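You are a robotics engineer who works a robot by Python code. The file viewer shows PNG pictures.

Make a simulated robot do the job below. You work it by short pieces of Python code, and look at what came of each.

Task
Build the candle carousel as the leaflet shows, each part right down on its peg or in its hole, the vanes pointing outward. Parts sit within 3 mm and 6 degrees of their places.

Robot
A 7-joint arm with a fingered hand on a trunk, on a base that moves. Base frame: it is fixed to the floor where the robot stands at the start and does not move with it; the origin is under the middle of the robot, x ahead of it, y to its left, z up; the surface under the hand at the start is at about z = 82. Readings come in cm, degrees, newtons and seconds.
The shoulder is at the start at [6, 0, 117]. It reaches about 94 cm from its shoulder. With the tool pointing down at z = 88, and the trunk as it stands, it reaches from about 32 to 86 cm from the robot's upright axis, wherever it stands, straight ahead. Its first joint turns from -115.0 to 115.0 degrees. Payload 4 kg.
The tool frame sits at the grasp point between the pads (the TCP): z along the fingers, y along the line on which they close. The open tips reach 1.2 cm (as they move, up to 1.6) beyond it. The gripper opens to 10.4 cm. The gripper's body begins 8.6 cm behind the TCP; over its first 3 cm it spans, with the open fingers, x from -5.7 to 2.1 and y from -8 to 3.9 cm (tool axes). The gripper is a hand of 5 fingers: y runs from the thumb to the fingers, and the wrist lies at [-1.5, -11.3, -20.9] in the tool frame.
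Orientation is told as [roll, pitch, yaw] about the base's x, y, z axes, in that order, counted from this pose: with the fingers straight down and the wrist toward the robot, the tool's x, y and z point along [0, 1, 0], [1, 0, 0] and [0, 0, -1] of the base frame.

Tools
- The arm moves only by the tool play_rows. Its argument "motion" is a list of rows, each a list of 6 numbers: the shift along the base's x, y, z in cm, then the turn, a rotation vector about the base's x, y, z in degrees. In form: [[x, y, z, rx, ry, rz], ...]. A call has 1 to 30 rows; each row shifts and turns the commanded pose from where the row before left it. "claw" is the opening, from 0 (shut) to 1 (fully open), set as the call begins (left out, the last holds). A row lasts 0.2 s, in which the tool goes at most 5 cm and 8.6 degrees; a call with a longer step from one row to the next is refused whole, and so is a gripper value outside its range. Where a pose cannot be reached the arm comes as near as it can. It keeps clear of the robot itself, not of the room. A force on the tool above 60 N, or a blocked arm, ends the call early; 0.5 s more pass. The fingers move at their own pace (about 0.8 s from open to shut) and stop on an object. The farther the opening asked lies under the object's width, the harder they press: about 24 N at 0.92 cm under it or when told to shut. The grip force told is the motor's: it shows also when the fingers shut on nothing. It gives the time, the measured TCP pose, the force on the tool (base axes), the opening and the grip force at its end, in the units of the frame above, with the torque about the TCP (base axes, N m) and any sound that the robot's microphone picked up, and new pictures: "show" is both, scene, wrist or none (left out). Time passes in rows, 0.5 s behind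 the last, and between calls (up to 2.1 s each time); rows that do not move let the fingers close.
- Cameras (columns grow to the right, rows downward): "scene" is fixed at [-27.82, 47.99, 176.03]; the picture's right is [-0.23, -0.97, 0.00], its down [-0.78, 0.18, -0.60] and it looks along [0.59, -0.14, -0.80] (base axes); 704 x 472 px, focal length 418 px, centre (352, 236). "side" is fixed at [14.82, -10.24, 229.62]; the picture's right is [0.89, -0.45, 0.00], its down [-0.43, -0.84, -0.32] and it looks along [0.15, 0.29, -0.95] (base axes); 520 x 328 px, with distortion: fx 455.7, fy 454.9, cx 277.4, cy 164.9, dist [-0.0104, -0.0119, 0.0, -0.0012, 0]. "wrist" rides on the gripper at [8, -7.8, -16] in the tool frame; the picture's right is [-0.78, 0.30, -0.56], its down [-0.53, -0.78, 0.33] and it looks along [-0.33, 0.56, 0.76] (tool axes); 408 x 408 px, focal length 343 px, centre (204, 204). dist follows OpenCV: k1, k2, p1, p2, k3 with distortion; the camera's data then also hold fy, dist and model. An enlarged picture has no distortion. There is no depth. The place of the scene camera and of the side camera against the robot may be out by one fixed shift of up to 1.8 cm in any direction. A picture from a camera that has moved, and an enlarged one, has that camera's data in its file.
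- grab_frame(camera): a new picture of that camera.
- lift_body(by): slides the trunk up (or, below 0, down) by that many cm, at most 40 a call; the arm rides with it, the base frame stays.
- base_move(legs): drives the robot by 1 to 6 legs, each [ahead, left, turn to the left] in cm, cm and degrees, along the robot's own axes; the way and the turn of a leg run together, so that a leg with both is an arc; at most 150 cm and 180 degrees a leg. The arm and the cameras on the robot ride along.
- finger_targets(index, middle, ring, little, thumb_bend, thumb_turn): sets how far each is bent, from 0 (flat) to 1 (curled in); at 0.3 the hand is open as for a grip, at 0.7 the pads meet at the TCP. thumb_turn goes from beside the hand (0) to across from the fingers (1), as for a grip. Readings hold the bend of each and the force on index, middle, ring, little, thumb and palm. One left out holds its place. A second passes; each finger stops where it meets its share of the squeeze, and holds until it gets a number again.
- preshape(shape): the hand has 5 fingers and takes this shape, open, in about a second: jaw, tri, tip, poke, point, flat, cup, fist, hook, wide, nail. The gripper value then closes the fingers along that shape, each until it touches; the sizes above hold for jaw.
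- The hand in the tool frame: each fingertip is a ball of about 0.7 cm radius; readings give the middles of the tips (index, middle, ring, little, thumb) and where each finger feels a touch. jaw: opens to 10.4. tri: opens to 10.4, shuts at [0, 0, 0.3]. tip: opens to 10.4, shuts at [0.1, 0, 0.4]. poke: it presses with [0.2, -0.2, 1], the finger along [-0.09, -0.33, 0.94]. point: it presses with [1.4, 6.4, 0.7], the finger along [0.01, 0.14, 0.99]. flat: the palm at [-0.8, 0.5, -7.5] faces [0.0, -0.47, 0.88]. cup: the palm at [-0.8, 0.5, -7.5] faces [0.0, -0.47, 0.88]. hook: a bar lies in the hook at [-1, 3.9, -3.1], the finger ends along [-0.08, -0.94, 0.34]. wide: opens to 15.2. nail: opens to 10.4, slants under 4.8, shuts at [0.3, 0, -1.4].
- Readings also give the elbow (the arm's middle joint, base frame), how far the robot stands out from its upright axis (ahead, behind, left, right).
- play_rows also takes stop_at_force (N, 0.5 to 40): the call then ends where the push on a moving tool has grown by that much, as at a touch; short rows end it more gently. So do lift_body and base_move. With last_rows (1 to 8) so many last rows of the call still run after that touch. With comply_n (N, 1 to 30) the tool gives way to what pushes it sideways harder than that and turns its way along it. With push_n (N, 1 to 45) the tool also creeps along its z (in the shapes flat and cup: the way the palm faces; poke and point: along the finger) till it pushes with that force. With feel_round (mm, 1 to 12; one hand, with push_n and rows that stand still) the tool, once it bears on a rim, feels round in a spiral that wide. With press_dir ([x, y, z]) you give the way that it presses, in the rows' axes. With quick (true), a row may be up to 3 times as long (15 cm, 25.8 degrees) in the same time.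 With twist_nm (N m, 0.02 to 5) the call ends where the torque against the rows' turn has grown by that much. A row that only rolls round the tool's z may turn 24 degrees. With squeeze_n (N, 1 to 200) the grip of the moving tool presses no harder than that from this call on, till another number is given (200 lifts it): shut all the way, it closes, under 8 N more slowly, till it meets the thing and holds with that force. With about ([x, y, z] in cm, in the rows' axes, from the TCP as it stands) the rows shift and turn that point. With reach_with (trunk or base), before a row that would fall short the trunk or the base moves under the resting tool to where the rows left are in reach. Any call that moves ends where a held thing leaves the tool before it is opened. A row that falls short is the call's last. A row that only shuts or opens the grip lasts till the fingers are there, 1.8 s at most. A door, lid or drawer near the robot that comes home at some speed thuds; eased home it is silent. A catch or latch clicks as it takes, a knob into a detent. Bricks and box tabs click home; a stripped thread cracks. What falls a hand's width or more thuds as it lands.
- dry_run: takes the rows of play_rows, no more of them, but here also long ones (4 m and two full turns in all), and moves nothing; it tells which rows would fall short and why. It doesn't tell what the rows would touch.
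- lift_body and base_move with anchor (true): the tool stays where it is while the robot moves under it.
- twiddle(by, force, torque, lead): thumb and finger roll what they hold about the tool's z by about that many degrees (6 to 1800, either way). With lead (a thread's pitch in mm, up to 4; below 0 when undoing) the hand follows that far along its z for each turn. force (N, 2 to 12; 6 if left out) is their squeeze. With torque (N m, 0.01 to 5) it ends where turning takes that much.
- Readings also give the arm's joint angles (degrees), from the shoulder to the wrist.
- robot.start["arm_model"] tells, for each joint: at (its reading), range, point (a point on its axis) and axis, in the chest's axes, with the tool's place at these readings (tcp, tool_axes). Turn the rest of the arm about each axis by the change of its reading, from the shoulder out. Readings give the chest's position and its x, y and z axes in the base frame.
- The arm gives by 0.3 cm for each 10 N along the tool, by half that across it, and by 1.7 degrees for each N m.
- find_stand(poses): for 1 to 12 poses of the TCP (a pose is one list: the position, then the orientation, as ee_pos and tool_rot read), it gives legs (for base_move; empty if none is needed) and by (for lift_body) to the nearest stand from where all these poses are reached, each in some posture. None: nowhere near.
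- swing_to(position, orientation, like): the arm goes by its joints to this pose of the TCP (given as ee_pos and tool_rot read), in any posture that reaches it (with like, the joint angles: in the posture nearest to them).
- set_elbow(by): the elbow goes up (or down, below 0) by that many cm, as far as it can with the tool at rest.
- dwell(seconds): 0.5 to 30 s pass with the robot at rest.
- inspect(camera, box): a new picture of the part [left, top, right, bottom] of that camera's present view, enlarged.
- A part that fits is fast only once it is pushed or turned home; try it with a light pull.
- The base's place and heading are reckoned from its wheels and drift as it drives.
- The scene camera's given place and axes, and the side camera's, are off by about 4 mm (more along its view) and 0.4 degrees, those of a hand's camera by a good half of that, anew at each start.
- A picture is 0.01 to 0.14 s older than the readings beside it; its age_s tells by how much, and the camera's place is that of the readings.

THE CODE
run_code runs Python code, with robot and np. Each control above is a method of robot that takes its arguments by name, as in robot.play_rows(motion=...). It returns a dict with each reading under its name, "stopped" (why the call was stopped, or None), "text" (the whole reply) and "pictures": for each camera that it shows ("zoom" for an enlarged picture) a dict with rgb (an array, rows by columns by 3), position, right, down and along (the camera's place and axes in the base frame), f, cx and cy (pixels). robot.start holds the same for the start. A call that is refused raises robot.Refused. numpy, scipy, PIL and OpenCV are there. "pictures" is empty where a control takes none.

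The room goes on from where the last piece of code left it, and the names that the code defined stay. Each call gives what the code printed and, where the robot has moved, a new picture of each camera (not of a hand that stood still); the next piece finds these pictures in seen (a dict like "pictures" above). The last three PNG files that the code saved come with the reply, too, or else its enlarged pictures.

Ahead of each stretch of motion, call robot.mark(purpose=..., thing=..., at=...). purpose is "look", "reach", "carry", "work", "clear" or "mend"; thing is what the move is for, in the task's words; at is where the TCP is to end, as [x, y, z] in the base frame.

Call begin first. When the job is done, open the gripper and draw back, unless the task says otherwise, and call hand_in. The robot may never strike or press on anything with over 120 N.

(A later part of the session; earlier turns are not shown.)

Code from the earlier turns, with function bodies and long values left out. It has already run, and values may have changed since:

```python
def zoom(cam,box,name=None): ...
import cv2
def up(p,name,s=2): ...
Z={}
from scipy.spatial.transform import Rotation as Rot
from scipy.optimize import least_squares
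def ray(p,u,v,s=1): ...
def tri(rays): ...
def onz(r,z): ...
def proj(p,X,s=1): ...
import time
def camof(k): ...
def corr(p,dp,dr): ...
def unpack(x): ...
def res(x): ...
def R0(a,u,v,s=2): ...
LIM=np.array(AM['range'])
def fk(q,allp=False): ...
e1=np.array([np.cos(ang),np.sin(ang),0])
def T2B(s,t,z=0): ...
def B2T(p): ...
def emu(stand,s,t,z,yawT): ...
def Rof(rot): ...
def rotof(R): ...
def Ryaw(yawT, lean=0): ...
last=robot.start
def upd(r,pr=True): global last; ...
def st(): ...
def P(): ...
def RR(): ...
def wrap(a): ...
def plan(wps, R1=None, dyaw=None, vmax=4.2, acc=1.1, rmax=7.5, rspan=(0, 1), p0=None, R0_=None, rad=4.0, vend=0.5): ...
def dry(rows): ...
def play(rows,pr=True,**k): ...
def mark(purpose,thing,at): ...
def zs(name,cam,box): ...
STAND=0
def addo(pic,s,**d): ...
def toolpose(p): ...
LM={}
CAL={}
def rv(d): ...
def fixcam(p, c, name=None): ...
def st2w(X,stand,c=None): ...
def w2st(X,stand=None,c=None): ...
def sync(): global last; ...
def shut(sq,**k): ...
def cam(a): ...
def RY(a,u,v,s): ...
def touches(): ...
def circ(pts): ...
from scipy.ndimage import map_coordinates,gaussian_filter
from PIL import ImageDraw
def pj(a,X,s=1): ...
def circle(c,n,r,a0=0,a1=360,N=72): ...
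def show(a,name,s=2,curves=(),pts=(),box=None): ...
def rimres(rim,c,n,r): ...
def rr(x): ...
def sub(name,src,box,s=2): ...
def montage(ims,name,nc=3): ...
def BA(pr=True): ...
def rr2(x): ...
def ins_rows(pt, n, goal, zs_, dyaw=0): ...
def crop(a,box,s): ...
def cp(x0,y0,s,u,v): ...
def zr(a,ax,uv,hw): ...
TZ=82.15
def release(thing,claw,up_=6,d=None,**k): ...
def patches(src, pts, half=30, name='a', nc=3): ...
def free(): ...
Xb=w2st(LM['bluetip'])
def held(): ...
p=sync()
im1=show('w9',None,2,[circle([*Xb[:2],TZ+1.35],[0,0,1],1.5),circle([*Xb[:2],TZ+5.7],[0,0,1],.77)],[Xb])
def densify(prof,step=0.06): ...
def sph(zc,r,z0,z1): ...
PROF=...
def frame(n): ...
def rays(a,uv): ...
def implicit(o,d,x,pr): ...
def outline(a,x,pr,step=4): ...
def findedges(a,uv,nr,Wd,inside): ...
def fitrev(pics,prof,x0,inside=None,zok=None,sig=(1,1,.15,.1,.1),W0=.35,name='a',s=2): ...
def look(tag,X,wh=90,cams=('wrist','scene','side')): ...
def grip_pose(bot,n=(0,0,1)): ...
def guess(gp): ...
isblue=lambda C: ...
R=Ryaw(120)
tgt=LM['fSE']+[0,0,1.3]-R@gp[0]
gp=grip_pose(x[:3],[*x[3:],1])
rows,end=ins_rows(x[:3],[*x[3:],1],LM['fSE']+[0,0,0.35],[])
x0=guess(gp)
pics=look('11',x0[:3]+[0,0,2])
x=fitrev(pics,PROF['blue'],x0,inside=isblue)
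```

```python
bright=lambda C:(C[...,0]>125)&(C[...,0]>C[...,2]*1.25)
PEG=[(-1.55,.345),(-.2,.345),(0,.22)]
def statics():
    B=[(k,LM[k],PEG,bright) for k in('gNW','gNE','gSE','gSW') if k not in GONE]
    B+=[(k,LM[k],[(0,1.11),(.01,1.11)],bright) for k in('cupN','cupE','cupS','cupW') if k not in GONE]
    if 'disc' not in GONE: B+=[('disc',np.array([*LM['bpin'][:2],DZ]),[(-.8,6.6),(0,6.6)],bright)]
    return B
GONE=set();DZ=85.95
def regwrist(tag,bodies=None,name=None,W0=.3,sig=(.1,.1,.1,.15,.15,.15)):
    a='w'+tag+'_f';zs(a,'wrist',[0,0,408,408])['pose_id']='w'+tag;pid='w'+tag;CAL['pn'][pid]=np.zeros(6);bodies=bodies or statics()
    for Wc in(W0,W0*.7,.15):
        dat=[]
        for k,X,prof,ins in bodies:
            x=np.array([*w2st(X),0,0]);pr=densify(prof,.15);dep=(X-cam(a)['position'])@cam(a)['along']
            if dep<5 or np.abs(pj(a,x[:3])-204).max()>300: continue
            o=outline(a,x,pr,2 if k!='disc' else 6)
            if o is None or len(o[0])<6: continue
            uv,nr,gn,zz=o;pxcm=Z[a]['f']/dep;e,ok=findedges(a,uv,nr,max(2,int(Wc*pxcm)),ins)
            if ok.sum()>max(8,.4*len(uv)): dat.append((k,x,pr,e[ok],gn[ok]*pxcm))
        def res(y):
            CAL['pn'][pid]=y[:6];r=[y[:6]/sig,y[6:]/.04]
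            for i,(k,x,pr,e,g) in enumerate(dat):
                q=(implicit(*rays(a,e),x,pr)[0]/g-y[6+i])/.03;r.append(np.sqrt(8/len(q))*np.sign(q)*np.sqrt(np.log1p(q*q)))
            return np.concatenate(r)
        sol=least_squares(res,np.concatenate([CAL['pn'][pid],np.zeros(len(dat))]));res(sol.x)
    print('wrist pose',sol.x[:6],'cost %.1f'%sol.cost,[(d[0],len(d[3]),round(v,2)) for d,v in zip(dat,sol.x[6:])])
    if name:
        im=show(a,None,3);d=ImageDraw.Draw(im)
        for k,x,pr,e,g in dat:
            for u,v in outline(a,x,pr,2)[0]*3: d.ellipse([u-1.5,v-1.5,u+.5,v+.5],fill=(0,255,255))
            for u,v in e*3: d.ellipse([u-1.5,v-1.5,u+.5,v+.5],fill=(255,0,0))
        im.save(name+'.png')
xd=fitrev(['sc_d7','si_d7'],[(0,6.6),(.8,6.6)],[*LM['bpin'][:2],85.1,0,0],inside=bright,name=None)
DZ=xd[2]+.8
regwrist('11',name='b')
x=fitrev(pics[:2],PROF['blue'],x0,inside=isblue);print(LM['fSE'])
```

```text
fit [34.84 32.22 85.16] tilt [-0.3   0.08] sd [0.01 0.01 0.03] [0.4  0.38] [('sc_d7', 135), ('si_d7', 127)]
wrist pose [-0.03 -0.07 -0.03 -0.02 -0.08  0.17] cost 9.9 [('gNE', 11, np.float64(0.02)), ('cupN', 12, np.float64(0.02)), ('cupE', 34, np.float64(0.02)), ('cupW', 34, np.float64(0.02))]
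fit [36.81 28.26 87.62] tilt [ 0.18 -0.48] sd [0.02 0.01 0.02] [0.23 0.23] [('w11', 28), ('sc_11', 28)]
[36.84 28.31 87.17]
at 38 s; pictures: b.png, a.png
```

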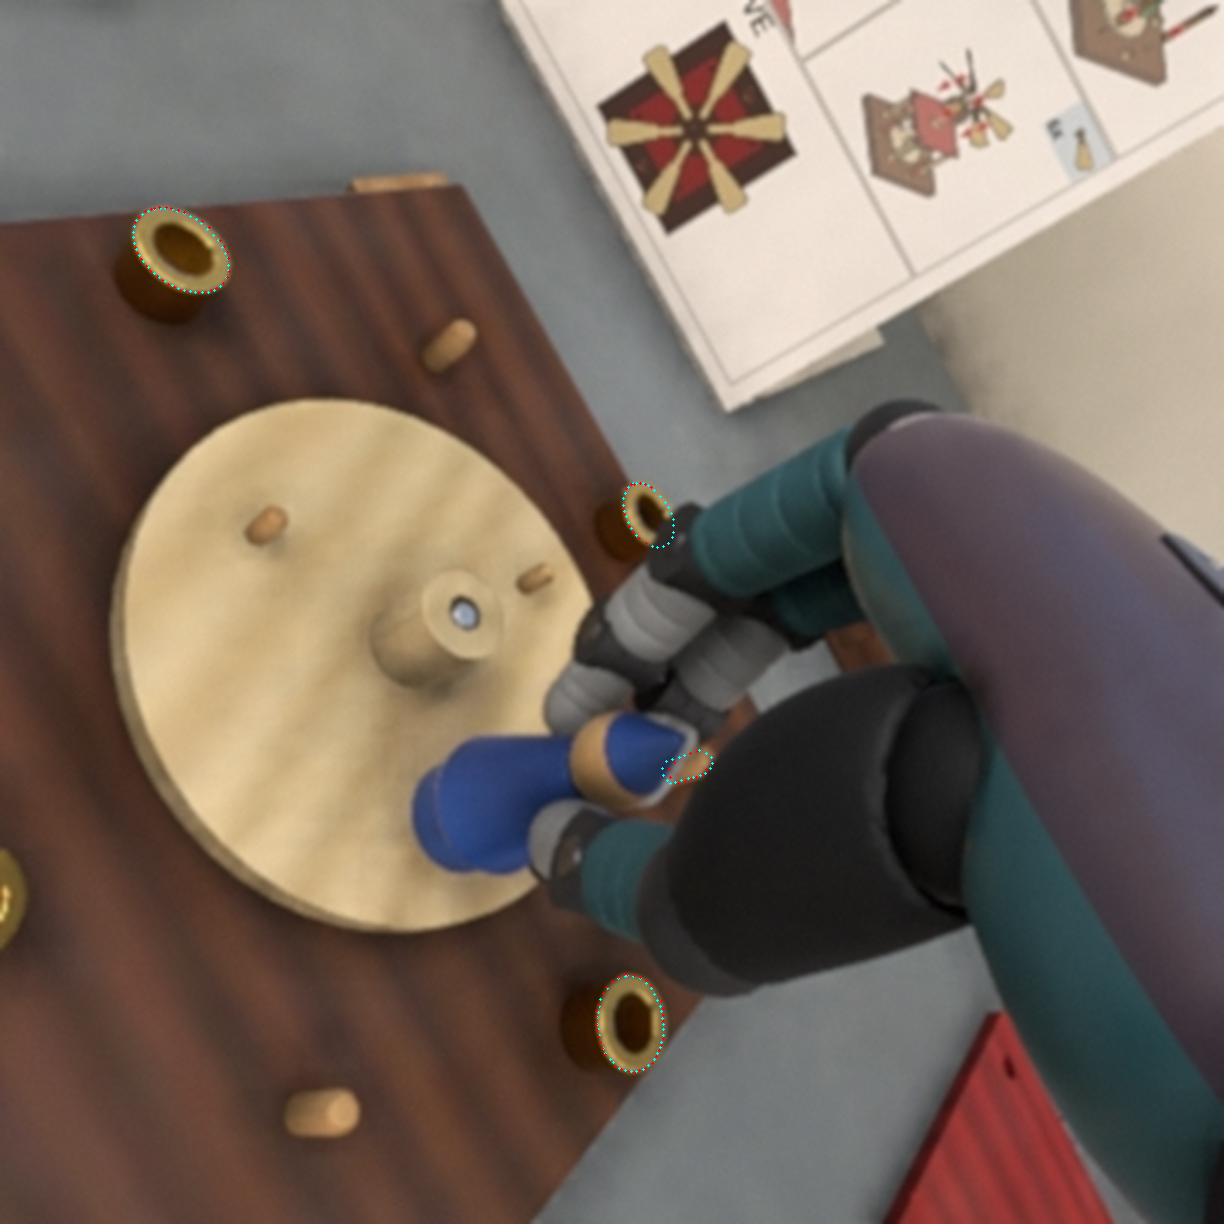

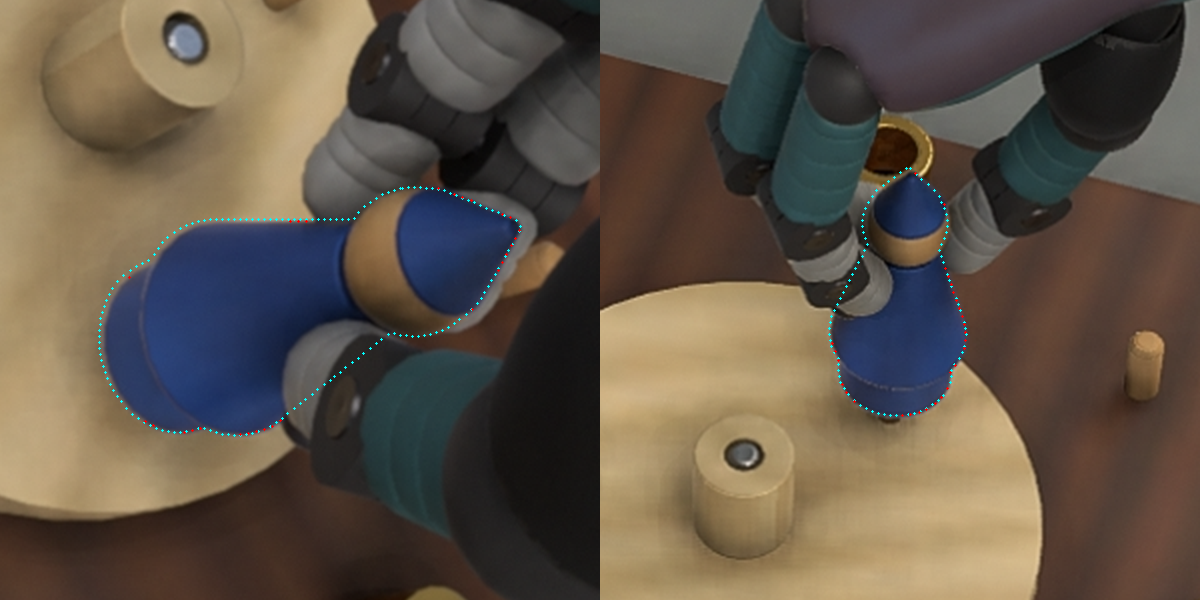

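```python
LABC={}
def findedges(a,uv,nr,Wd,inside):
    rgb=Z[a]['rgb'].astype(float);lab=cv2.cvtColor(Z[a]['rgb'],cv2.COLOR_RGB2LAB).astype(float)*[0.6,1.3,1.3]
    ts=np.arange(-Wd-3,Wd+3.01,.5);q=uv[:,None]+nr[:,None]*ts[None,:,None]-.5;tg=np.stack([-nr[:,1],nr[:,0]],1)
    samp=lambda im:np.mean([np.stack([map_coordinates(im[...,c],[(q+k*tg[:,None])[...,1],(q+k*tg[:,None])[...,0]],order=1,mode='nearest') for c in range(3)],-1) for k in(-1.2,0,1.2)],0)
    L=samp(lab);C=samp(rgb);G=np.linalg.norm(gaussian_filter(L,[0,1.8,0],order=[0,1,0]),axis=2)*2
    sc=G*np.exp(-.5*(ts/(Wd*1.1))**2)*((G>=np.roll(G,1,1))&(G>=np.roll(G,-1,1)));sc[:,:5]=0;sc[:,-5:]=0
    if inside: ins=inside(C);sc=sc*np.roll(ins,5,1)*(1-0.8*np.roll(ins,-5,1))
    i=np.clip(sc.argmax(1),1,len(ts)-2);k=np.arange(len(uv));y0,y1,y2=G[k,i-1],G[k,i],G[k,i+1]
    ok=(sc[k,i]>1.2);t=ts[i]+np.clip(.25*(y0-y2)/np.minimum(y0-2*y1+y2,-1e-6),-.5,.5)
    return uv+nr*t[:,None],ok
def fitrev(pics,prof,x0,inside=None,zok=None,sig=(1,1,.15,.1,.1),W0=.35,name='a',s=2,h=250):
    pr=densify(prof);x=np.array(x0,float);x0=x.copy();dl=np.zeros(len(pics))
    for Wc in(W0,W0*.6,.15,.1):
        dat=[]
        for j,a in enumerate(pics):
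            o=outline(a,x,pr)
            if o is None or len(o[0])<3: continue
            uv,nr,gn,zz=o;pxcm=Z[a]['f']/((st2w(x[:3],STAND)-cam(a)['position'])@cam(a)['along'])
            e,ok=findedges(a,uv,nr,max(2,int(Wc*pxcm)),inside)
            if zok: ok&=zok(a,zz)
            if ok.sum(): dat.append((a,e[ok],*rays(a,e[ok]),gn[ok]*pxcm,np.sqrt(20/max(ok.sum(),20)),j))
        def res(y):
            r=[]
            for a,e,o,d,g,w,j in dat:
                q=(implicit(o,d,y[:5],pr)[0]/g-y[5+j])/0.03;r.append(w*np.sign(q)*np.sqrt(np.log1p(q*q)))
            return np.concatenate(r+[(y[:5]-x0)/sig,y[5:]/.02])
        sol=least_squares(res,np.concatenate([x,dl]),x_scale=[1,1,1,.2,.2]+[1]*len(dl));x=sol.x[:5];dl=sol.x[5:]
    sd=np.sqrt(np.diag(np.linalg.inv(sol.jac.T@sol.jac)));ims=[]
    for a in pics if name else ():
        o=outline(a,x,pr,3);im=show(a,None,s);d=ImageDraw.Draw(im)
        if o is None: continue
        for u,v in o[0]*s: d.ellipse([u-1.5,v-1.5,u+.5,v+.5],fill=(0,255,255))
        for b,e,*_ in dat:
            if b==a:
                for u,v in e*s: d.ellipse([u-1.5,v-1.5,u+.5,v+.5],fill=(255,0,0))
        c=(o[0].min(0)+o[0].max(0))/2*s;c=np.clip(c,h,[im.width-h,im.height-h]);ims.append(im.crop([int(c[0]-h),int(c[1]-h),int(c[0]-h)+2*h,int(c[1]-h)+2*h]))
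    if name: montage(ims,name,len(ims))
    print('fit',x[:3],'tilt',np.degrees(x[3:]),'sd',sd[:3],np.degrees(sd[3:5]),[(d[0],len(d[1])) for d in dat],'dil',dl,'cost %.1f'%sol.cost)
    return x
regwrist('11')
x=fitrev(pics[:2],PROF['blue'],x0,inside=isblue);print(LM['fSE'])
```

```text
wrist pose [-0.08 -0.08 -0.07  0.03 -0.1   0.08] cost 15.3 [('gSE', 13, np.float64(0.06)), ('cupN', 11, np.float64(0.04)), ('cupW', 29, np.float64(0.03)), ('disc', 45, np.float64(0.01))]
fit [36.83 28.25 87.61] tilt [-0.24 -0.61] sd [0.02 0.01 0.02] [0.29 0.25] [('w11', 90), ('sc_11', 47)] dil [-0.02 -0.  ] cost 7.5
[36.84 28.31 87.17]
at 38 s; pictures: a.png
```

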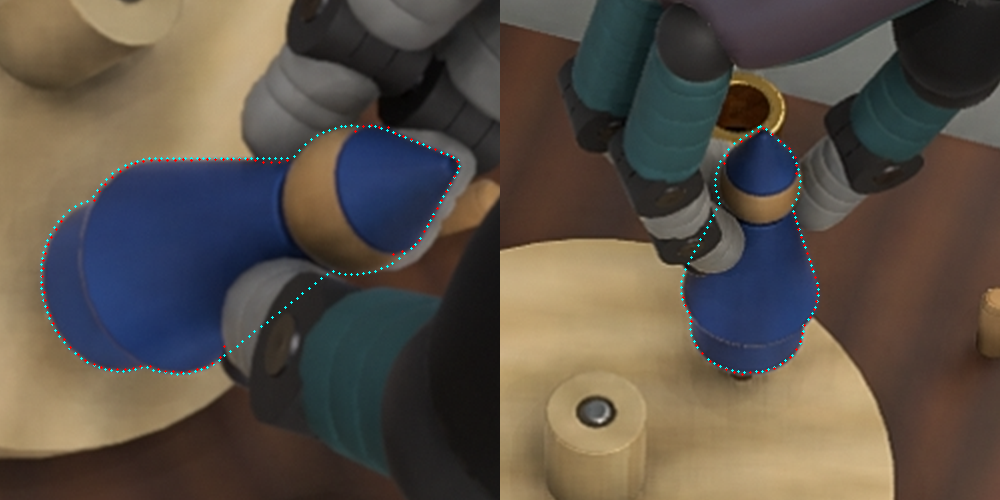

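```python
def lower(x,goal,seat,thing,f=3,extra=.15,step=.25,dyaw=0):
    # x: fitted bottom pose; goal: top of peg (or rim of hole); seat: z of the bottom when home
    z1=min(x[2]-.1,goal[2]+.2);tot=z1-seat+extra;N=int(np.ceil(tot/step))
    rows,end=ins_rows(x[:3],[*x[3:],1],[goal[0],goal[1],z1],[tot/N]*N,dyaw)
    p0=P();mark('carry',thing,end+[0,0,extra]);play(rows,stop_at_force=f)
    sync();print('end aimed',end+[0,0,extra],'got',P(),'bottom z about %.2f'%(x[2]+P()[2]-p0[2]),'seat',seat)
gp=grip_pose(x[:3],[*x[3:],1])
lower(x,LM['fSE'],DZ,'blue figure')
x0=guess(gp);pics=look('12',x0[:3]+[0,0,2]);regwrist('12')
x=fitrev(pics[:2],PROF['blue'],x0,inside=isblue)
```

```text
t 40.1 pos [37.02 28.03 90.55] T [16.77 43.3  90.55] rot [-6.6, -4.7, 88.3] F [0.4, -1.0, 1.9] M [0.01, 0.01, 0.0] gap 0.83 grip 6.0 ff [2.8, 2.3, 0.1, 0.1, 5.1, 0.0] stop stopped in row 9: the force on the tool changed by as much as was asked; the commanded pose now lies on the row's line, as far along as the tool got
   > touch: [[0.73, 0.79, 0.49], [-0.37, 0.54, 0.71], -, -, [0.04, -0.63, 0.49]]
   > joints allow a turn about the tool's z of: [360.0, -190.0]
   > stopped in row 9: the force on the tool changed by as much as was asked; the commanded pose now lies on the row's line, as far along as the tool got
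end aimed [37.14 28.23 90.42] got [37.2  28.17 90.34] bottom z about 85.88 seat 85.95998990157855
wrist pose [-0.09  0.05  0.12 -0.08 -0.09  0.13] cost 10.9 [('gNW', 10, np.float64(0.05)), ('gSE', 17, np.float64(0.06)), ('cupE', 18, np.float64(0.02)), ('cupW', 44, np.float64(0.02))]
fit [36.85 28.35 86.05] tilt [ 0.44 -0.04] sd [0.02 0.01 0.02] [0.32 0.27] [('w12', 85), ('sc_12', 43)] dil [-0.02  0.01] cost 12.0
at 40 s; pictures: scene, wrist, side, a.png
```

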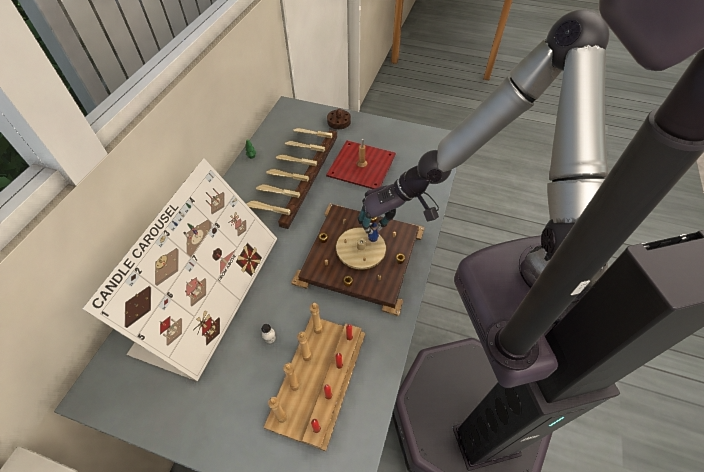

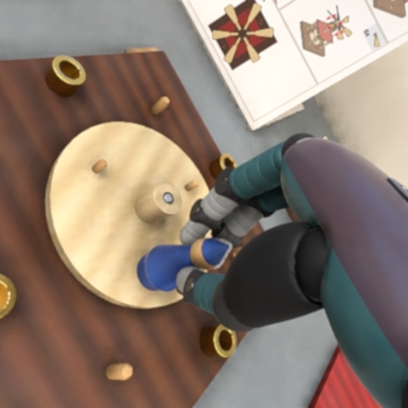

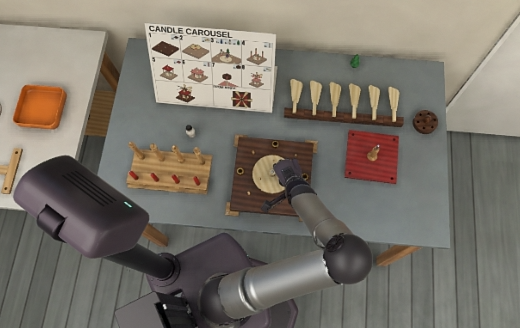

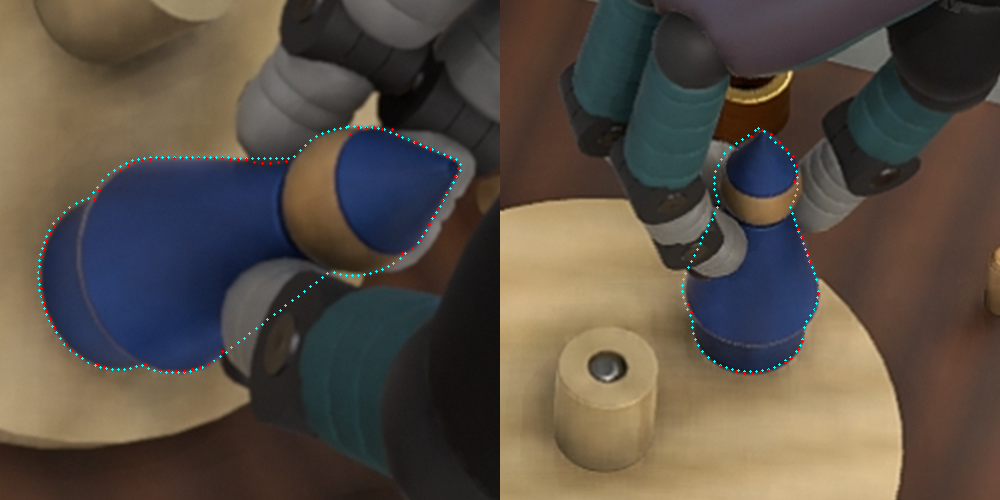

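```python
release('blue figure',0.40,5)
p=sync();R=Ryaw(165);g=np.array([*LM['snowtop'][:2],TZ+2.6+0.36])-R@np.array([0.15,0.03,0]);tgt=g+[0,0,5.6]
rows=plan([p+[0,0,3],tgt+[0,0,6.5],tgt],R,rad=6,vmax=3.8,acc=0.9,vend=0.3,rspan=(0.05,0.8));t=dry(rows)
assert 'every row' in t
mark('reach','snowman figure',g)
play(rows,claw=0.52);print(tgt,sync(),np.array(last['tool_rot']),last['joint angles'],last['elbow'])
pics=look('13',[*LM['snowtop'][:2],85.5])
xs=fitrev(pics,PROF['snow'],[*LM['snowtop'][:2],TZ,0,0],sig=(.5,.5,.03,.005,.005),W0=.2)
up(zs('sc_o13','scene',[215,255,395,395]),'b',1)
```

```text
t 42.5 pos [37.09 28.05 95.63] T [16.82 43.35 95.63] rot [-6.5, -4.7, 88.2] F [0.0, -0.3, 0.0] M [0.03, 0.01, -0.01] gap 4.23 grip 0.1 ff [0.0, 0.0, 0.0, 0.0, 0.1, 0.1] stop None
   > joints allow a turn about the tool's z of: [360.0, -190.0]
dry 15 every row is in reach
fingertips at the last pose, as now bent (base frame): [[14.1, 60.6, 90.3], [15.3, 61.8, 90.3], [18.9, 60.3, 96.2], [19.7, 61.0, 96.9], [18.6, 57.0, 90.4]]
t 46.1 pos [16.62 59.03 90.61] T [-16.88  58.96  90.61] rot [0.1, 0.2, 133.2] F [0.6, -0.5, -0.2] M [0.0, -0.02, -0.01] gap 5.23 grip 0.1 ff [0.0, 0.0, 0.1, 0.0, 0.0, 0.0] stop None
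   > joints allow a turn about the tool's z of: [80.0, -80.0]
[16.65 59.26 90.71] [16.67 59.16 90.56] [  0.17   0.1  133.31] [-35.6, 78.8, 65.5, 75.4, -45.6, 39.4, -43.9] [33.61, 20.21, 123.84]
fit [16.53 59.22 82.16] tilt [-0.01 -0.03] sd [0.01 0.01 0.02] [0.18 0.17] [('w13', 29), ('sc_13', 71), ('si_13', 34)] dil [-0.01 -0.01 -0.01] cost 22.3
at 46 s; pictures: scene, wrist, side, a.png, b.png
```

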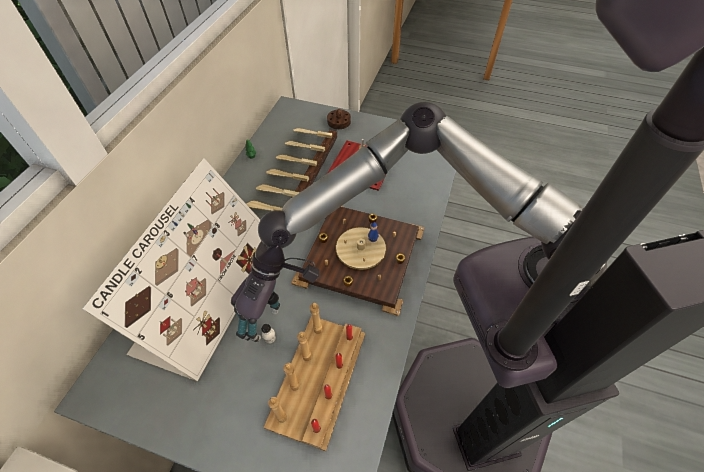

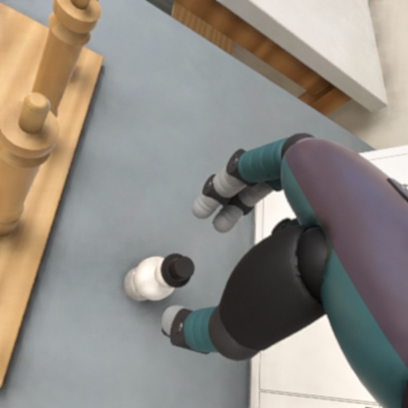

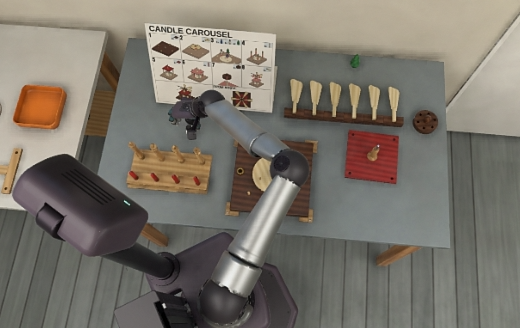

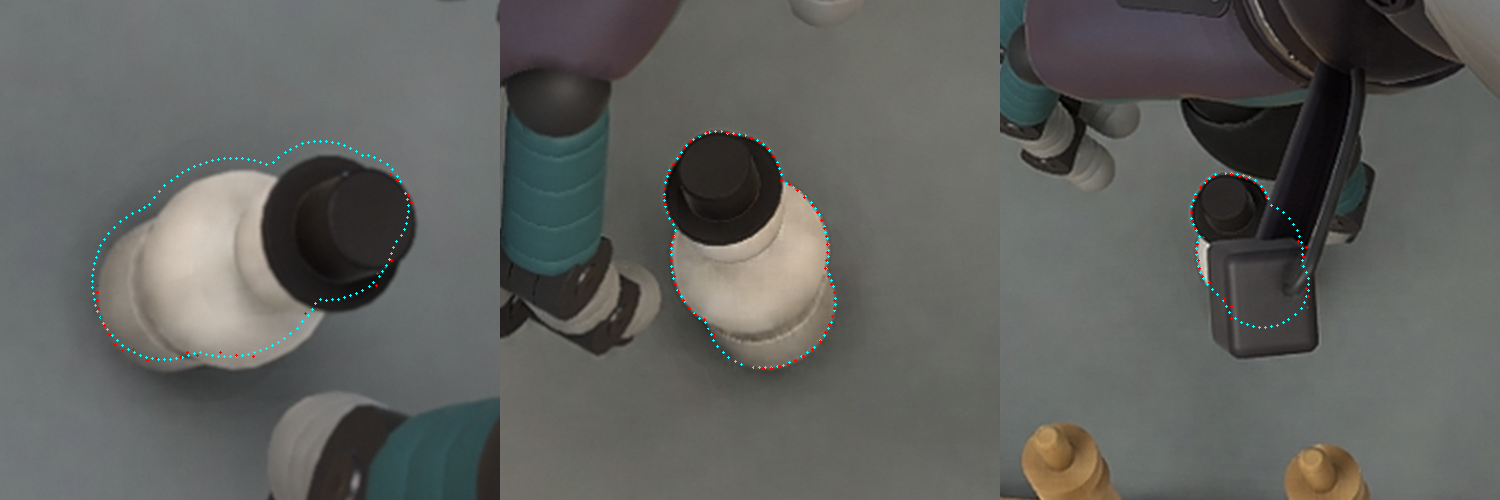

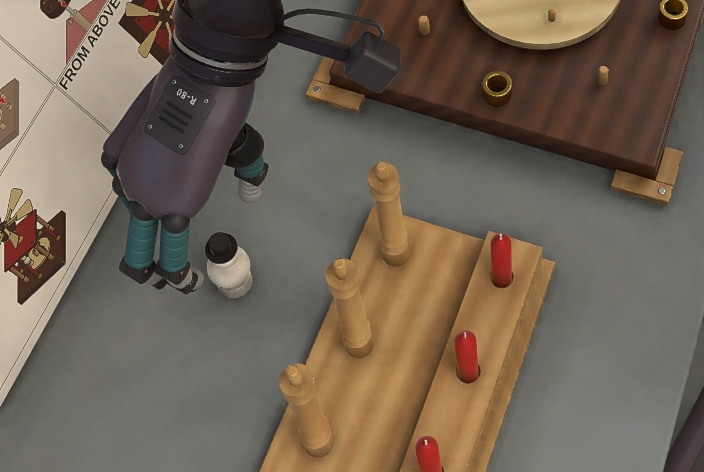

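```python
xw=fitrev(['w13'],PROF['snow'],xs,sig=(.5,.5,.02,.003,.003),W0=.35,name=None)
c=0.65*xw[:3]+0.35*xs[:3]
g=np.array([c[0],c[1],TZ+2.6+0.36])-R@np.array([0.2,0.0,0])
mark('reach','snowman figure',g)
play(plan([g+[0,0,3],g],R,vmax=1.6,acc=0.5,vend=0.25,rad=1.5))
print(g,sync(),last['elbow']);assert free()
pics=look('14',c+[0,0,3],cams=('wrist',))
xw=fitrev(pics,PROF['snow'],[*c,0,0],sig=(.5,.5,.02,.003,.003),W0=.3)
off=RR().T@(xw[:3]-P());print('in tool',off)
assert np.hypot(off[0]-.2,off[1])<.25
shut(9)
```

```text
fit [16.73 59.25 82.16] tilt [-0.01  0.02] sd [0.01 0.02 0.02] [0.14 0.16] [('w13', 97)] dil [-0.01] cost 1.8
t 47.6 pos [16.7  59.4  85.34] T [-17.    59.31  85.34] rot [0.0, -0.1, 133.2] F [-0.2, 0.4, 0.0] M [0.04, 0.01, 0.03] gap 5.23 grip 0.0 ff [0.0, 0.0, 0.0, 0.1, 0.1, 0.0] stop None
   > joints allow a turn about the tool's z of: [80.0, -70.0]
[16.81 59.37 85.11] [16.82 59.4  85.32] [34.16, 21.04, 120.23]
fit [16.72 59.29 82.16] tilt [-0.04  0.08] sd [0.01 0.02 0.02] [0.14 0.16] [('w14', 129)] dil [0.01] cost 3.0
in tool [ 0.16 -0.02  3.15]
t 49.5 pos [16.7  59.39 85.36] T [-17.    59.31  85.36] rot [0.0, -0.1, 133.2] F [-0.2, 0.2, 1.1] M [-0.02, 0.03, 0.03] gap 2.27 grip 8.5 ff [3.5, 4.0, 0.0, 0.0, 7.4, 0.0] stop None
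   > mean force: [0.01, -0.16, 0.28]
   > touch: [[0.75, 1.53, 0.42], [-0.7, 1.3, 0.33], -, -, [0.1, -1.18, 0.28]]
   > joints allow a turn about the tool's z of: [80.0, -70.0]
[[ 0.79  2.05  0.4 ]
 [-0.81  1.82  0.38]
 [ 0.   -1.83  0.31]]
at 49 s; pictures: scene, wrist, side, a.png
```

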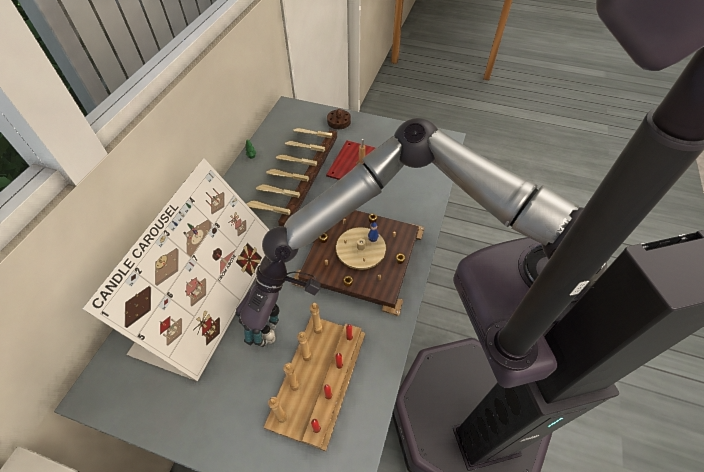

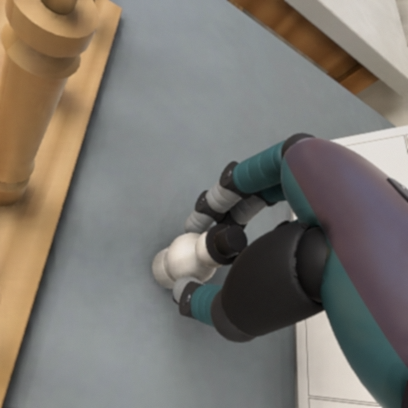

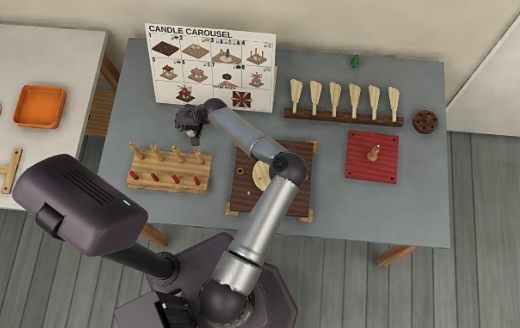

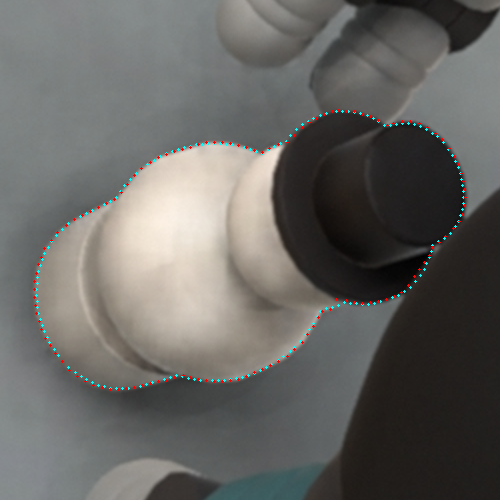

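```python
FPEG=[(-1.15,.25),(-.17,.25),(0,.14)]
def fitpeg(k,tag,prof=FPEG,cams=('scene','side'),name=None,W0=.3):
    pics=look(tag,w2st(LM[k]),cams=cams)
    x=fitrev(pics,prof,[*w2st(LM[k]),0,0],sig=(.3,.3,.01,.002,.002),W0=W0,name=name,h=120);print(k,'moved',x[:3]-w2st(LM[k]));return x[:3]
fitpeg('fSW','15',cams=('scene',),name='c')
p=sync();gp=grip_pose(xw[:3]);R=Ryaw(142);tgt=LM['fSW']+[0,0,0.9]-R@gp[0]
rows=plan([p+[0,0,13],tgt+[0,0,7],tgt],R,rad=7,vmax=3.4,acc=0.8,vend=0.3,rspan=(0.3,0.9));t=dry(rows);assert 'every row' in t
mark('carry','snowman figure',tgt-[0,0,2.1])
play(rows);print(tgt,sync(),np.array(last['tool_rot']),last['elbow'])
x0=guess(gp);pics=look('16',x0[:3]+[0,0,3]);regwrist('16')
x=fitrev(pics[:2],PROF['snow'],x0,zok=lambda a,z:(z<1.4)|(z>4.3));print(x0,LM['fSW'])
```

```text
fit [30.42 32.44 87.18] tilt [ 0. -0.] sd [0.02 0.01 0.01] [0.11 0.11] [('sc_15', 15)] dil [0.03] cost 2.0
fSW moved [-0.01 -0.    0.  ]
dry 17 every row is in reach
fingertips at the last pose, as now bent (base frame): [[29.0, 34.0, 90.7], [30.7, 34.5, 90.7], [33.0, 32.7, 97.0], [34.1, 33.0, 97.6], [31.1, 30.8, 90.9]]
t 53.5 pos [30.49 32.42 91.15] T [ 8.91 43.6  91.15] rot [0.0, 0.3, 110.5] F [-0.5, 0.8, -0.3] M [-0.01, 0.01, -0.01] gap 2.28 grip 9.2 ff [4.1, 4.1, 0.0, 0.0, 7.9, 0.0] stop None
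   > touch: [[0.79, 1.54, 0.41], [-0.75, 1.28, 0.42], -, -, [0.03, -1.33, 0.34]]
   > joints allow a turn about the tool's z of: [90.0, -170.0]
[30.58 32.5  91.24] [30.5  32.55 91.2 ] [  0.02   0.19 110.63] [37.2, -6.93, 131.76]
wrist pose [ 0.01 -0.06 -0.02 -0.05 -0.01  0.09] cost 3.3 [('gSW', 11, np.float64(0.03)), ('cupW', 22, np.float64(0.03))]
fit [30.31 32.42 88.09] tilt [-1.71  0.75] sd [0.02 0.02 0.02] [0.24 0.21] [('w16', 84), ('sc_16', 50)] dil [-0.01  0.01] cost 13.9
[30.36 32.48 88.04 -0.    0.01] [30.43 32.44 87.18]
at 54 s; pictures: scene, wrist, side, c.png, a.png
```

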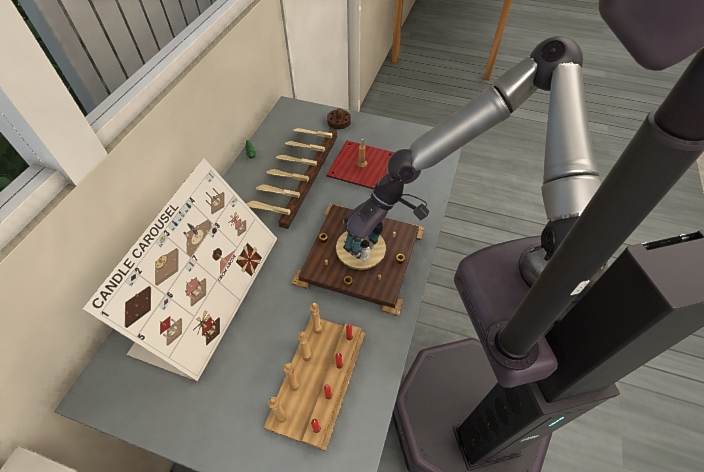

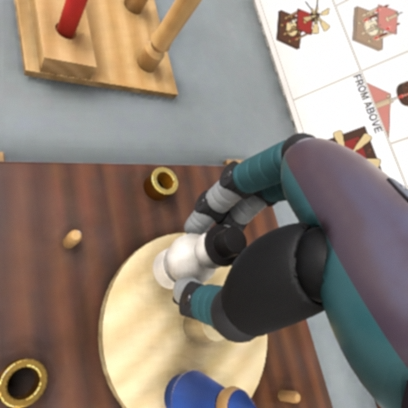

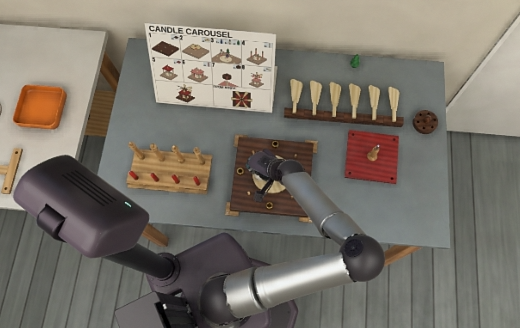

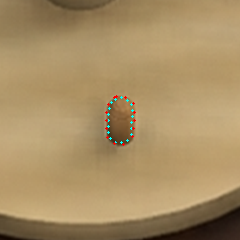

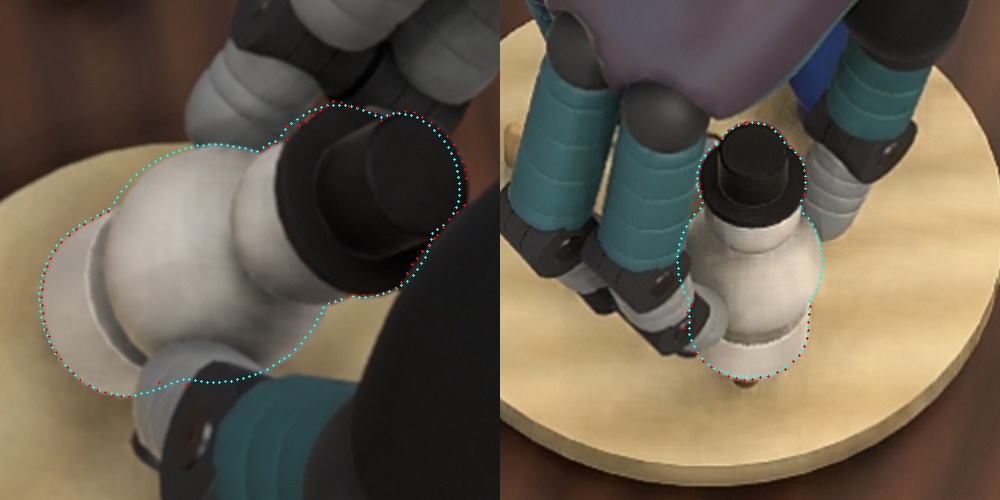

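```python
x[3]*=0.75
gp=grip_pose(x[:3],[*x[3:],1])
lower(x,LM['fSW'],DZ+.05,'snowman figure')
x0=guess(gp);pics=look('17',x0[:3]+[0,0,3]);regwrist('17')
x=fitrev(pics[:2],PROF['snow'],x0,zok=lambda a,z:(z<1.4)|(z>4.3))
```

```text
t 56.2 pos [30.64 32.5  89.13] T [ 8.99 43.75 89.13] rot [1.1, -0.7, 110.1] F [0.3, 0.6, 1.6] M [0.03, -0.01, -0.01] gap 2.31 grip 9.0 ff [3.9, 4.6, 0.0, 0.0, 8.5, 0.0] stop stopped in row 9: the force on the tool changed by as much as was asked; the commanded pose now lies on the row's line, as far along as the tool got
   > touch: [[0.77, 1.53, 0.44], [-0.72, 1.3, 0.42], -, -, [0.08, -1.35, 0.28]]
   > joints allow a turn about the tool's z of: [100.0, -170.0]
   > stopped in row 9: the force on the tool changed by as much as was asked; the commanded pose now lies on the row's line, as far along as the tool got
end aimed [30.69 32.53 89.11] got [30.63 32.49 89.04] bottom z about 85.93 seat 86.00998990157855
wrist pose [ 0.03  0.02  0.    0.03 -0.03  0.16] cost 4.3 [('gSW', 16, np.float64(0.02)), ('cupW', 40, np.float64(0.02))]
fit [30.46 32.52 86.03] tilt [-1.92 -0.23] sd [0.02 0.02 0.02] [0.23 0.21] [('w17', 83), ('sc_17', 49)] dil [-0.  0.] cost 11.8
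at 56 s; pictures: scene, wrist, side, a.png
```

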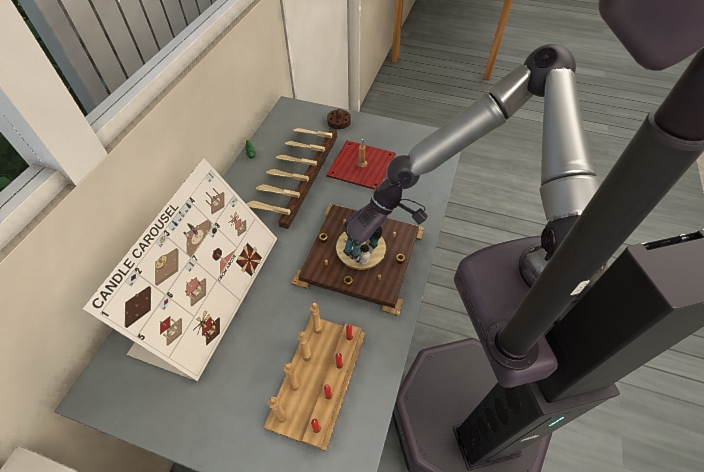

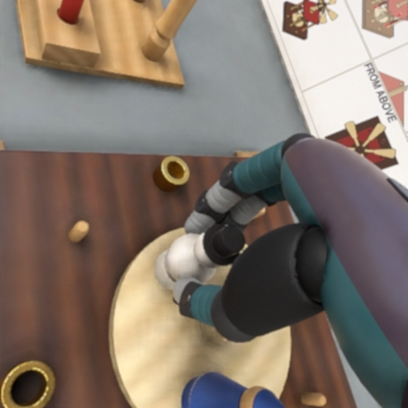

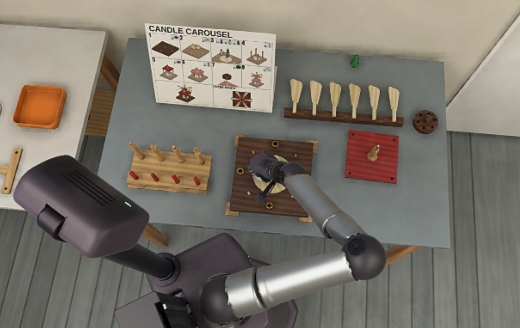

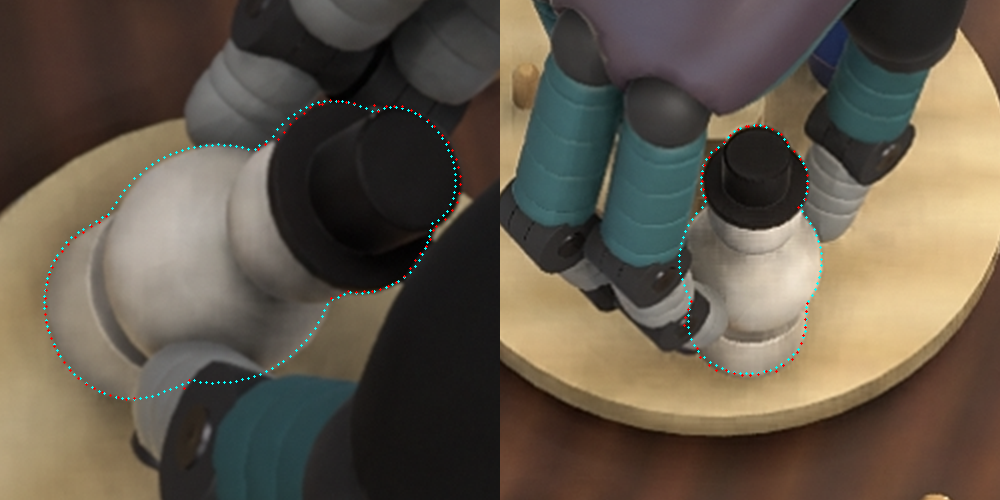

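```python
release('snowman figure',0.48,9)
def ik(p,R,qi,wq=0.0,qref=None):
    qref=qi if qref is None else qref
    def r(q):
        a,b=fk(q);return np.concatenate([a-p,np.degrees(Rot.from_matrix(b@R.T).as_rotvec())*.5,(q-qref)*(wq+1e-4)])
    s=least_squares(r,np.clip(qi,LIM[:,0]+1,LIM[:,1]-1),bounds=(LIM[:,0],LIM[:,1]),xtol=1e-4,ftol=1e-4);return s.x,np.linalg.norm(s.fun[:6])
def chestpose(stand,s,t,z,yawT,lean=0,cz=117):
    ss,tt,h=stand;H=rv([0,0,-h]);return H@(T2B(s,t,z)-T2B(ss,tt,cz)),H@Ryaw(yawT,lean)
tasks={'tree':(39.1,92.1,86.7,88),'fN':(12.8,50.1,90.5,130),'post4':(-32.3,48.7,93.5,150),'pSE':(20,38.5,95,130),'roofP':(46.4,56.1,88,75),'roof':(12.75,45.7,103,165),
'cand4':(-32.3,40.7,90,160,15),'cS':(12.75,35,91.8,0,15),'cE':(23.5,45.7,91.8,90,15),'cN':(12.75,56.5,91.8,180,15),'cW':(2,45.7,91.8,270,15),'hub':(64.5,70.4,86,62),'v1':(18.5,70,85.5,180),'v6':(53,70,85.5,180),'v6f':(53,70,85.5,0)}
def sols(stand,tk):
    p,R=chestpose(stand,*tk);W=p+R@[-1.5,-11.3,-20.9];az=-np.degrees(np.arctan2(W[1],W[0]-5.9));out=[]
    for sw in(-45,0,45):
        for j5,j6,j7 in((0,50,-120),(0,50,0),(0,50,120),(120,-50,-120),(-120,-50,120)):
            q,e=ik(p,R,np.array([az+sw*.6,45,sw,90,j5,j6,j7]))
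            if e<.1: out.append((np.min(np.minimum(q-LIM[:,0],LIM[:,1]-q)),q,fk(q,True)[2][3][2]+117))
    out=[o for o in out if o[2]>122];out.sort(key=lambda o:-o[0]);return out,np.hypot(W[0]-5.9,W[1])
t0=time.time()
for stand in[(26,9,58),(34,9,58)]:
    print(stand)
    for k,tk in tasks.items():
        o,d=sols(stand,tk);print('  ',k,'%.0f'%d,len(o),(round(o[0][0]),o[0][1].round(),round(o[0][2])) if o else None)
print(time.time()-t0)
```

```text
t 58.9 pos [30.7  32.45 98.12] T [ 9.07 43.74 98.12] rot [1.0, -0.7, 110.2] F [0.6, 0.6, -0.3] M [0.01, -0.01, 0.03] gap 5.02 grip 0.0 ff [0.0, 0.1, 0.0, 0.0, 0.1, 0.0] stop None
   > joints allow a turn about the tool's z of: [80.0, -170.0]
(26, 9, 58)
   tree 67 0 None
   fN 28 15 (20, array([  48.,   69.,   66.,  132.,   50.,  -35., -112.]), 130)
   post4 56 15 (70, array([-42.,  60.,  29.,  73., -58.,  21.,  39.]), 135)
   pSE 16 0 None
   roofP 35 15 (34, array([ 67.,  54.,  41., 118.,  35., -21., -72.]), 137)
   roof 29 14 (23, array([  37.,   17.,   45.,  129., -136.,  -33.,   74.]), 151)
   cand4 54 15 (73, array([-31.,  69.,  46.,  79., -56.,  16.,  26.]), 130)
   cS 28 15 (20, array([-36.,  39.,  28., 132., 127., -61.,  25.]), 144)
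   cE 20 15 (6, array([  25.,   33.,   14.,  146.,  154.,   34., -165.]), 146)
   cN 48 12 (60, array([ 36.,  71.,  60.,  92., -23.,  52., -67.]), 128)
   cW 52 12 (35, array([ -26.,   56.,   17.,   83.,   -1.,   80., -135.]), 137)
   hub 57 15 (68, array([ 43.,  66.,  10.,  70.,  -5.,   9., -10.]), 131)
   v1 57 12 (66, array([  22.,   71.,   34.,   69.,    6.,   49., -103.]), 128)
   v6 68 0 None
   v6f 56 12 (70, array([ -1.,  69., -30.,  72., -15.,  37.,  93.]), 129)
(34, 9, 58)
   tree 66 8 (33, array([ 5., 81.,  2., 35.,  2., 27., -5.]), 123)
   fN 30 15 (24, array([ 30.,  66.,  64., 128.,  49., -40., -98.]), 131)
   post4 63 15 (49, array([-59.,  67.,   9.,  51., -18.,  26.,  13.]), 131)
   pSE 17 14 (0, array([  4.,  20.,  25., 152., -13., -25.,  -9.]), 150)
   roofP 32 15 (28, array([ 72.,  69.,  60., 124.,  44., -45., -87.]), 129)
   roof 31 15 (26, array([  19.,   19.,   43.,  126., -135.,  -24.,   85.]), 150)
   cand4 60 15 (57, array([-48.,  71.,  30.,  59., -13.,  20.,  -4.]), 129)
   cS 35 15 (32, array([-41.,  45.,  31., 119., 132., -69.,  23.]), 142)
   cE 20 15 (6, array([ 46.,  56.,  58., 146.,  30., -47., -43.]), 136)
   cN 49 12 (63, array([ 25.,  71.,  59.,  89., -21.,  47., -61.]), 128)
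   cW 57 12 (29, array([ -35.,   62.,   15.,   69.,    3.,   86., -130.]), 134)
   hub 52 15 (70, array([ 17.,  62., -20.,  82.,  93.,  13., -81.]), 133)
   v1 57 12 (67, array([ 14.,  71.,  33.,  69.,   9.,  45., -98.]), 128)
   v6 64 11 (38, array([  40.,   82.,   35.,   44.,   -3.,   77., -117.]), 122)
   v6f 54 12 (74, array([-13.,  69., -33.,  76., -10.,  39.,  97.]), 130)
186.046648979187
at 59 s; pictures: scene, wrist, side
```

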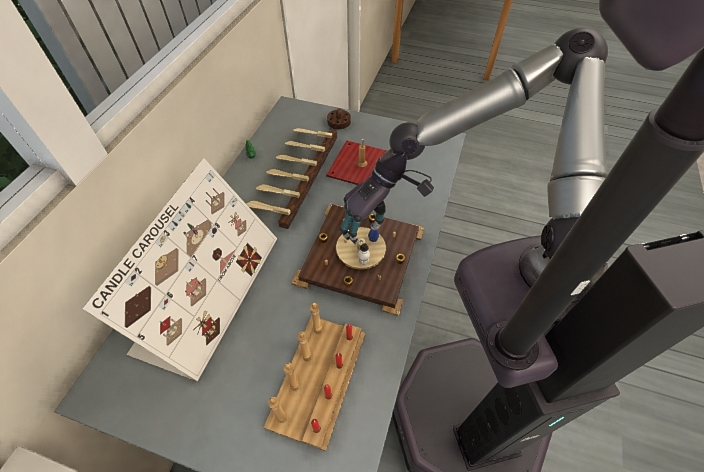

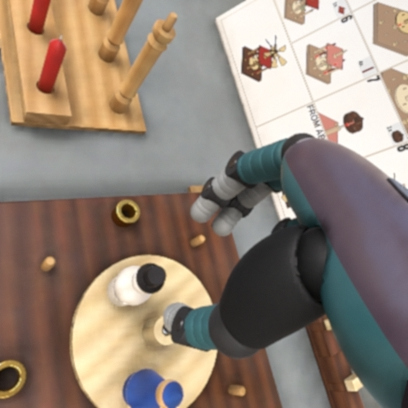

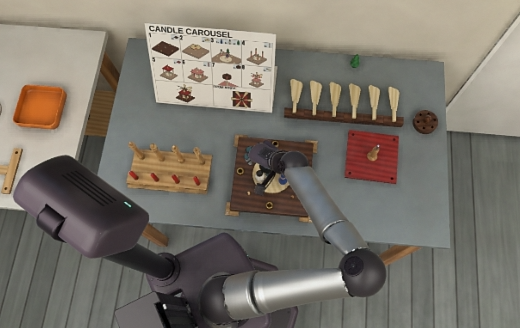

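```python
up(zs('sc_wall','scene',[215,0,400,150]),'a',2)
up(zs('si_wall','side',[330,0,520,140]),'b',2)
up(zs('sc_hand','scene',[320,170,440,275]),'c',2)
for u,v in[(10,10),(1030,87)]: print(B2T(onz(RY('si_van',u,v,2),TZ)))
for u,v in[(553,0),(165,540)]: print(B2T(onz(RY('sc_van',u,v,2),TZ)))
print(sync(),np.array(last['tool_rot']),np.array(last['fingertips']))
```

```text
[10.83 96.44 82.15]
[72.61 96.49 82.15]
[66.84 96.42 82.15]
[27.9  96.42 82.15]
[30.88 32.49 98.11] [  1.1   -0.79 110.14] [[ 0.76  3.17  0.47]
 [-0.95  3.24  0.3 ]
 [-2.55 -0.68 -5.51]
 [-3.7  -0.82 -6.19]
 [-0.02 -3.32  0.27]]
at 59 s; pictures: a.png, b.png, c.png
```

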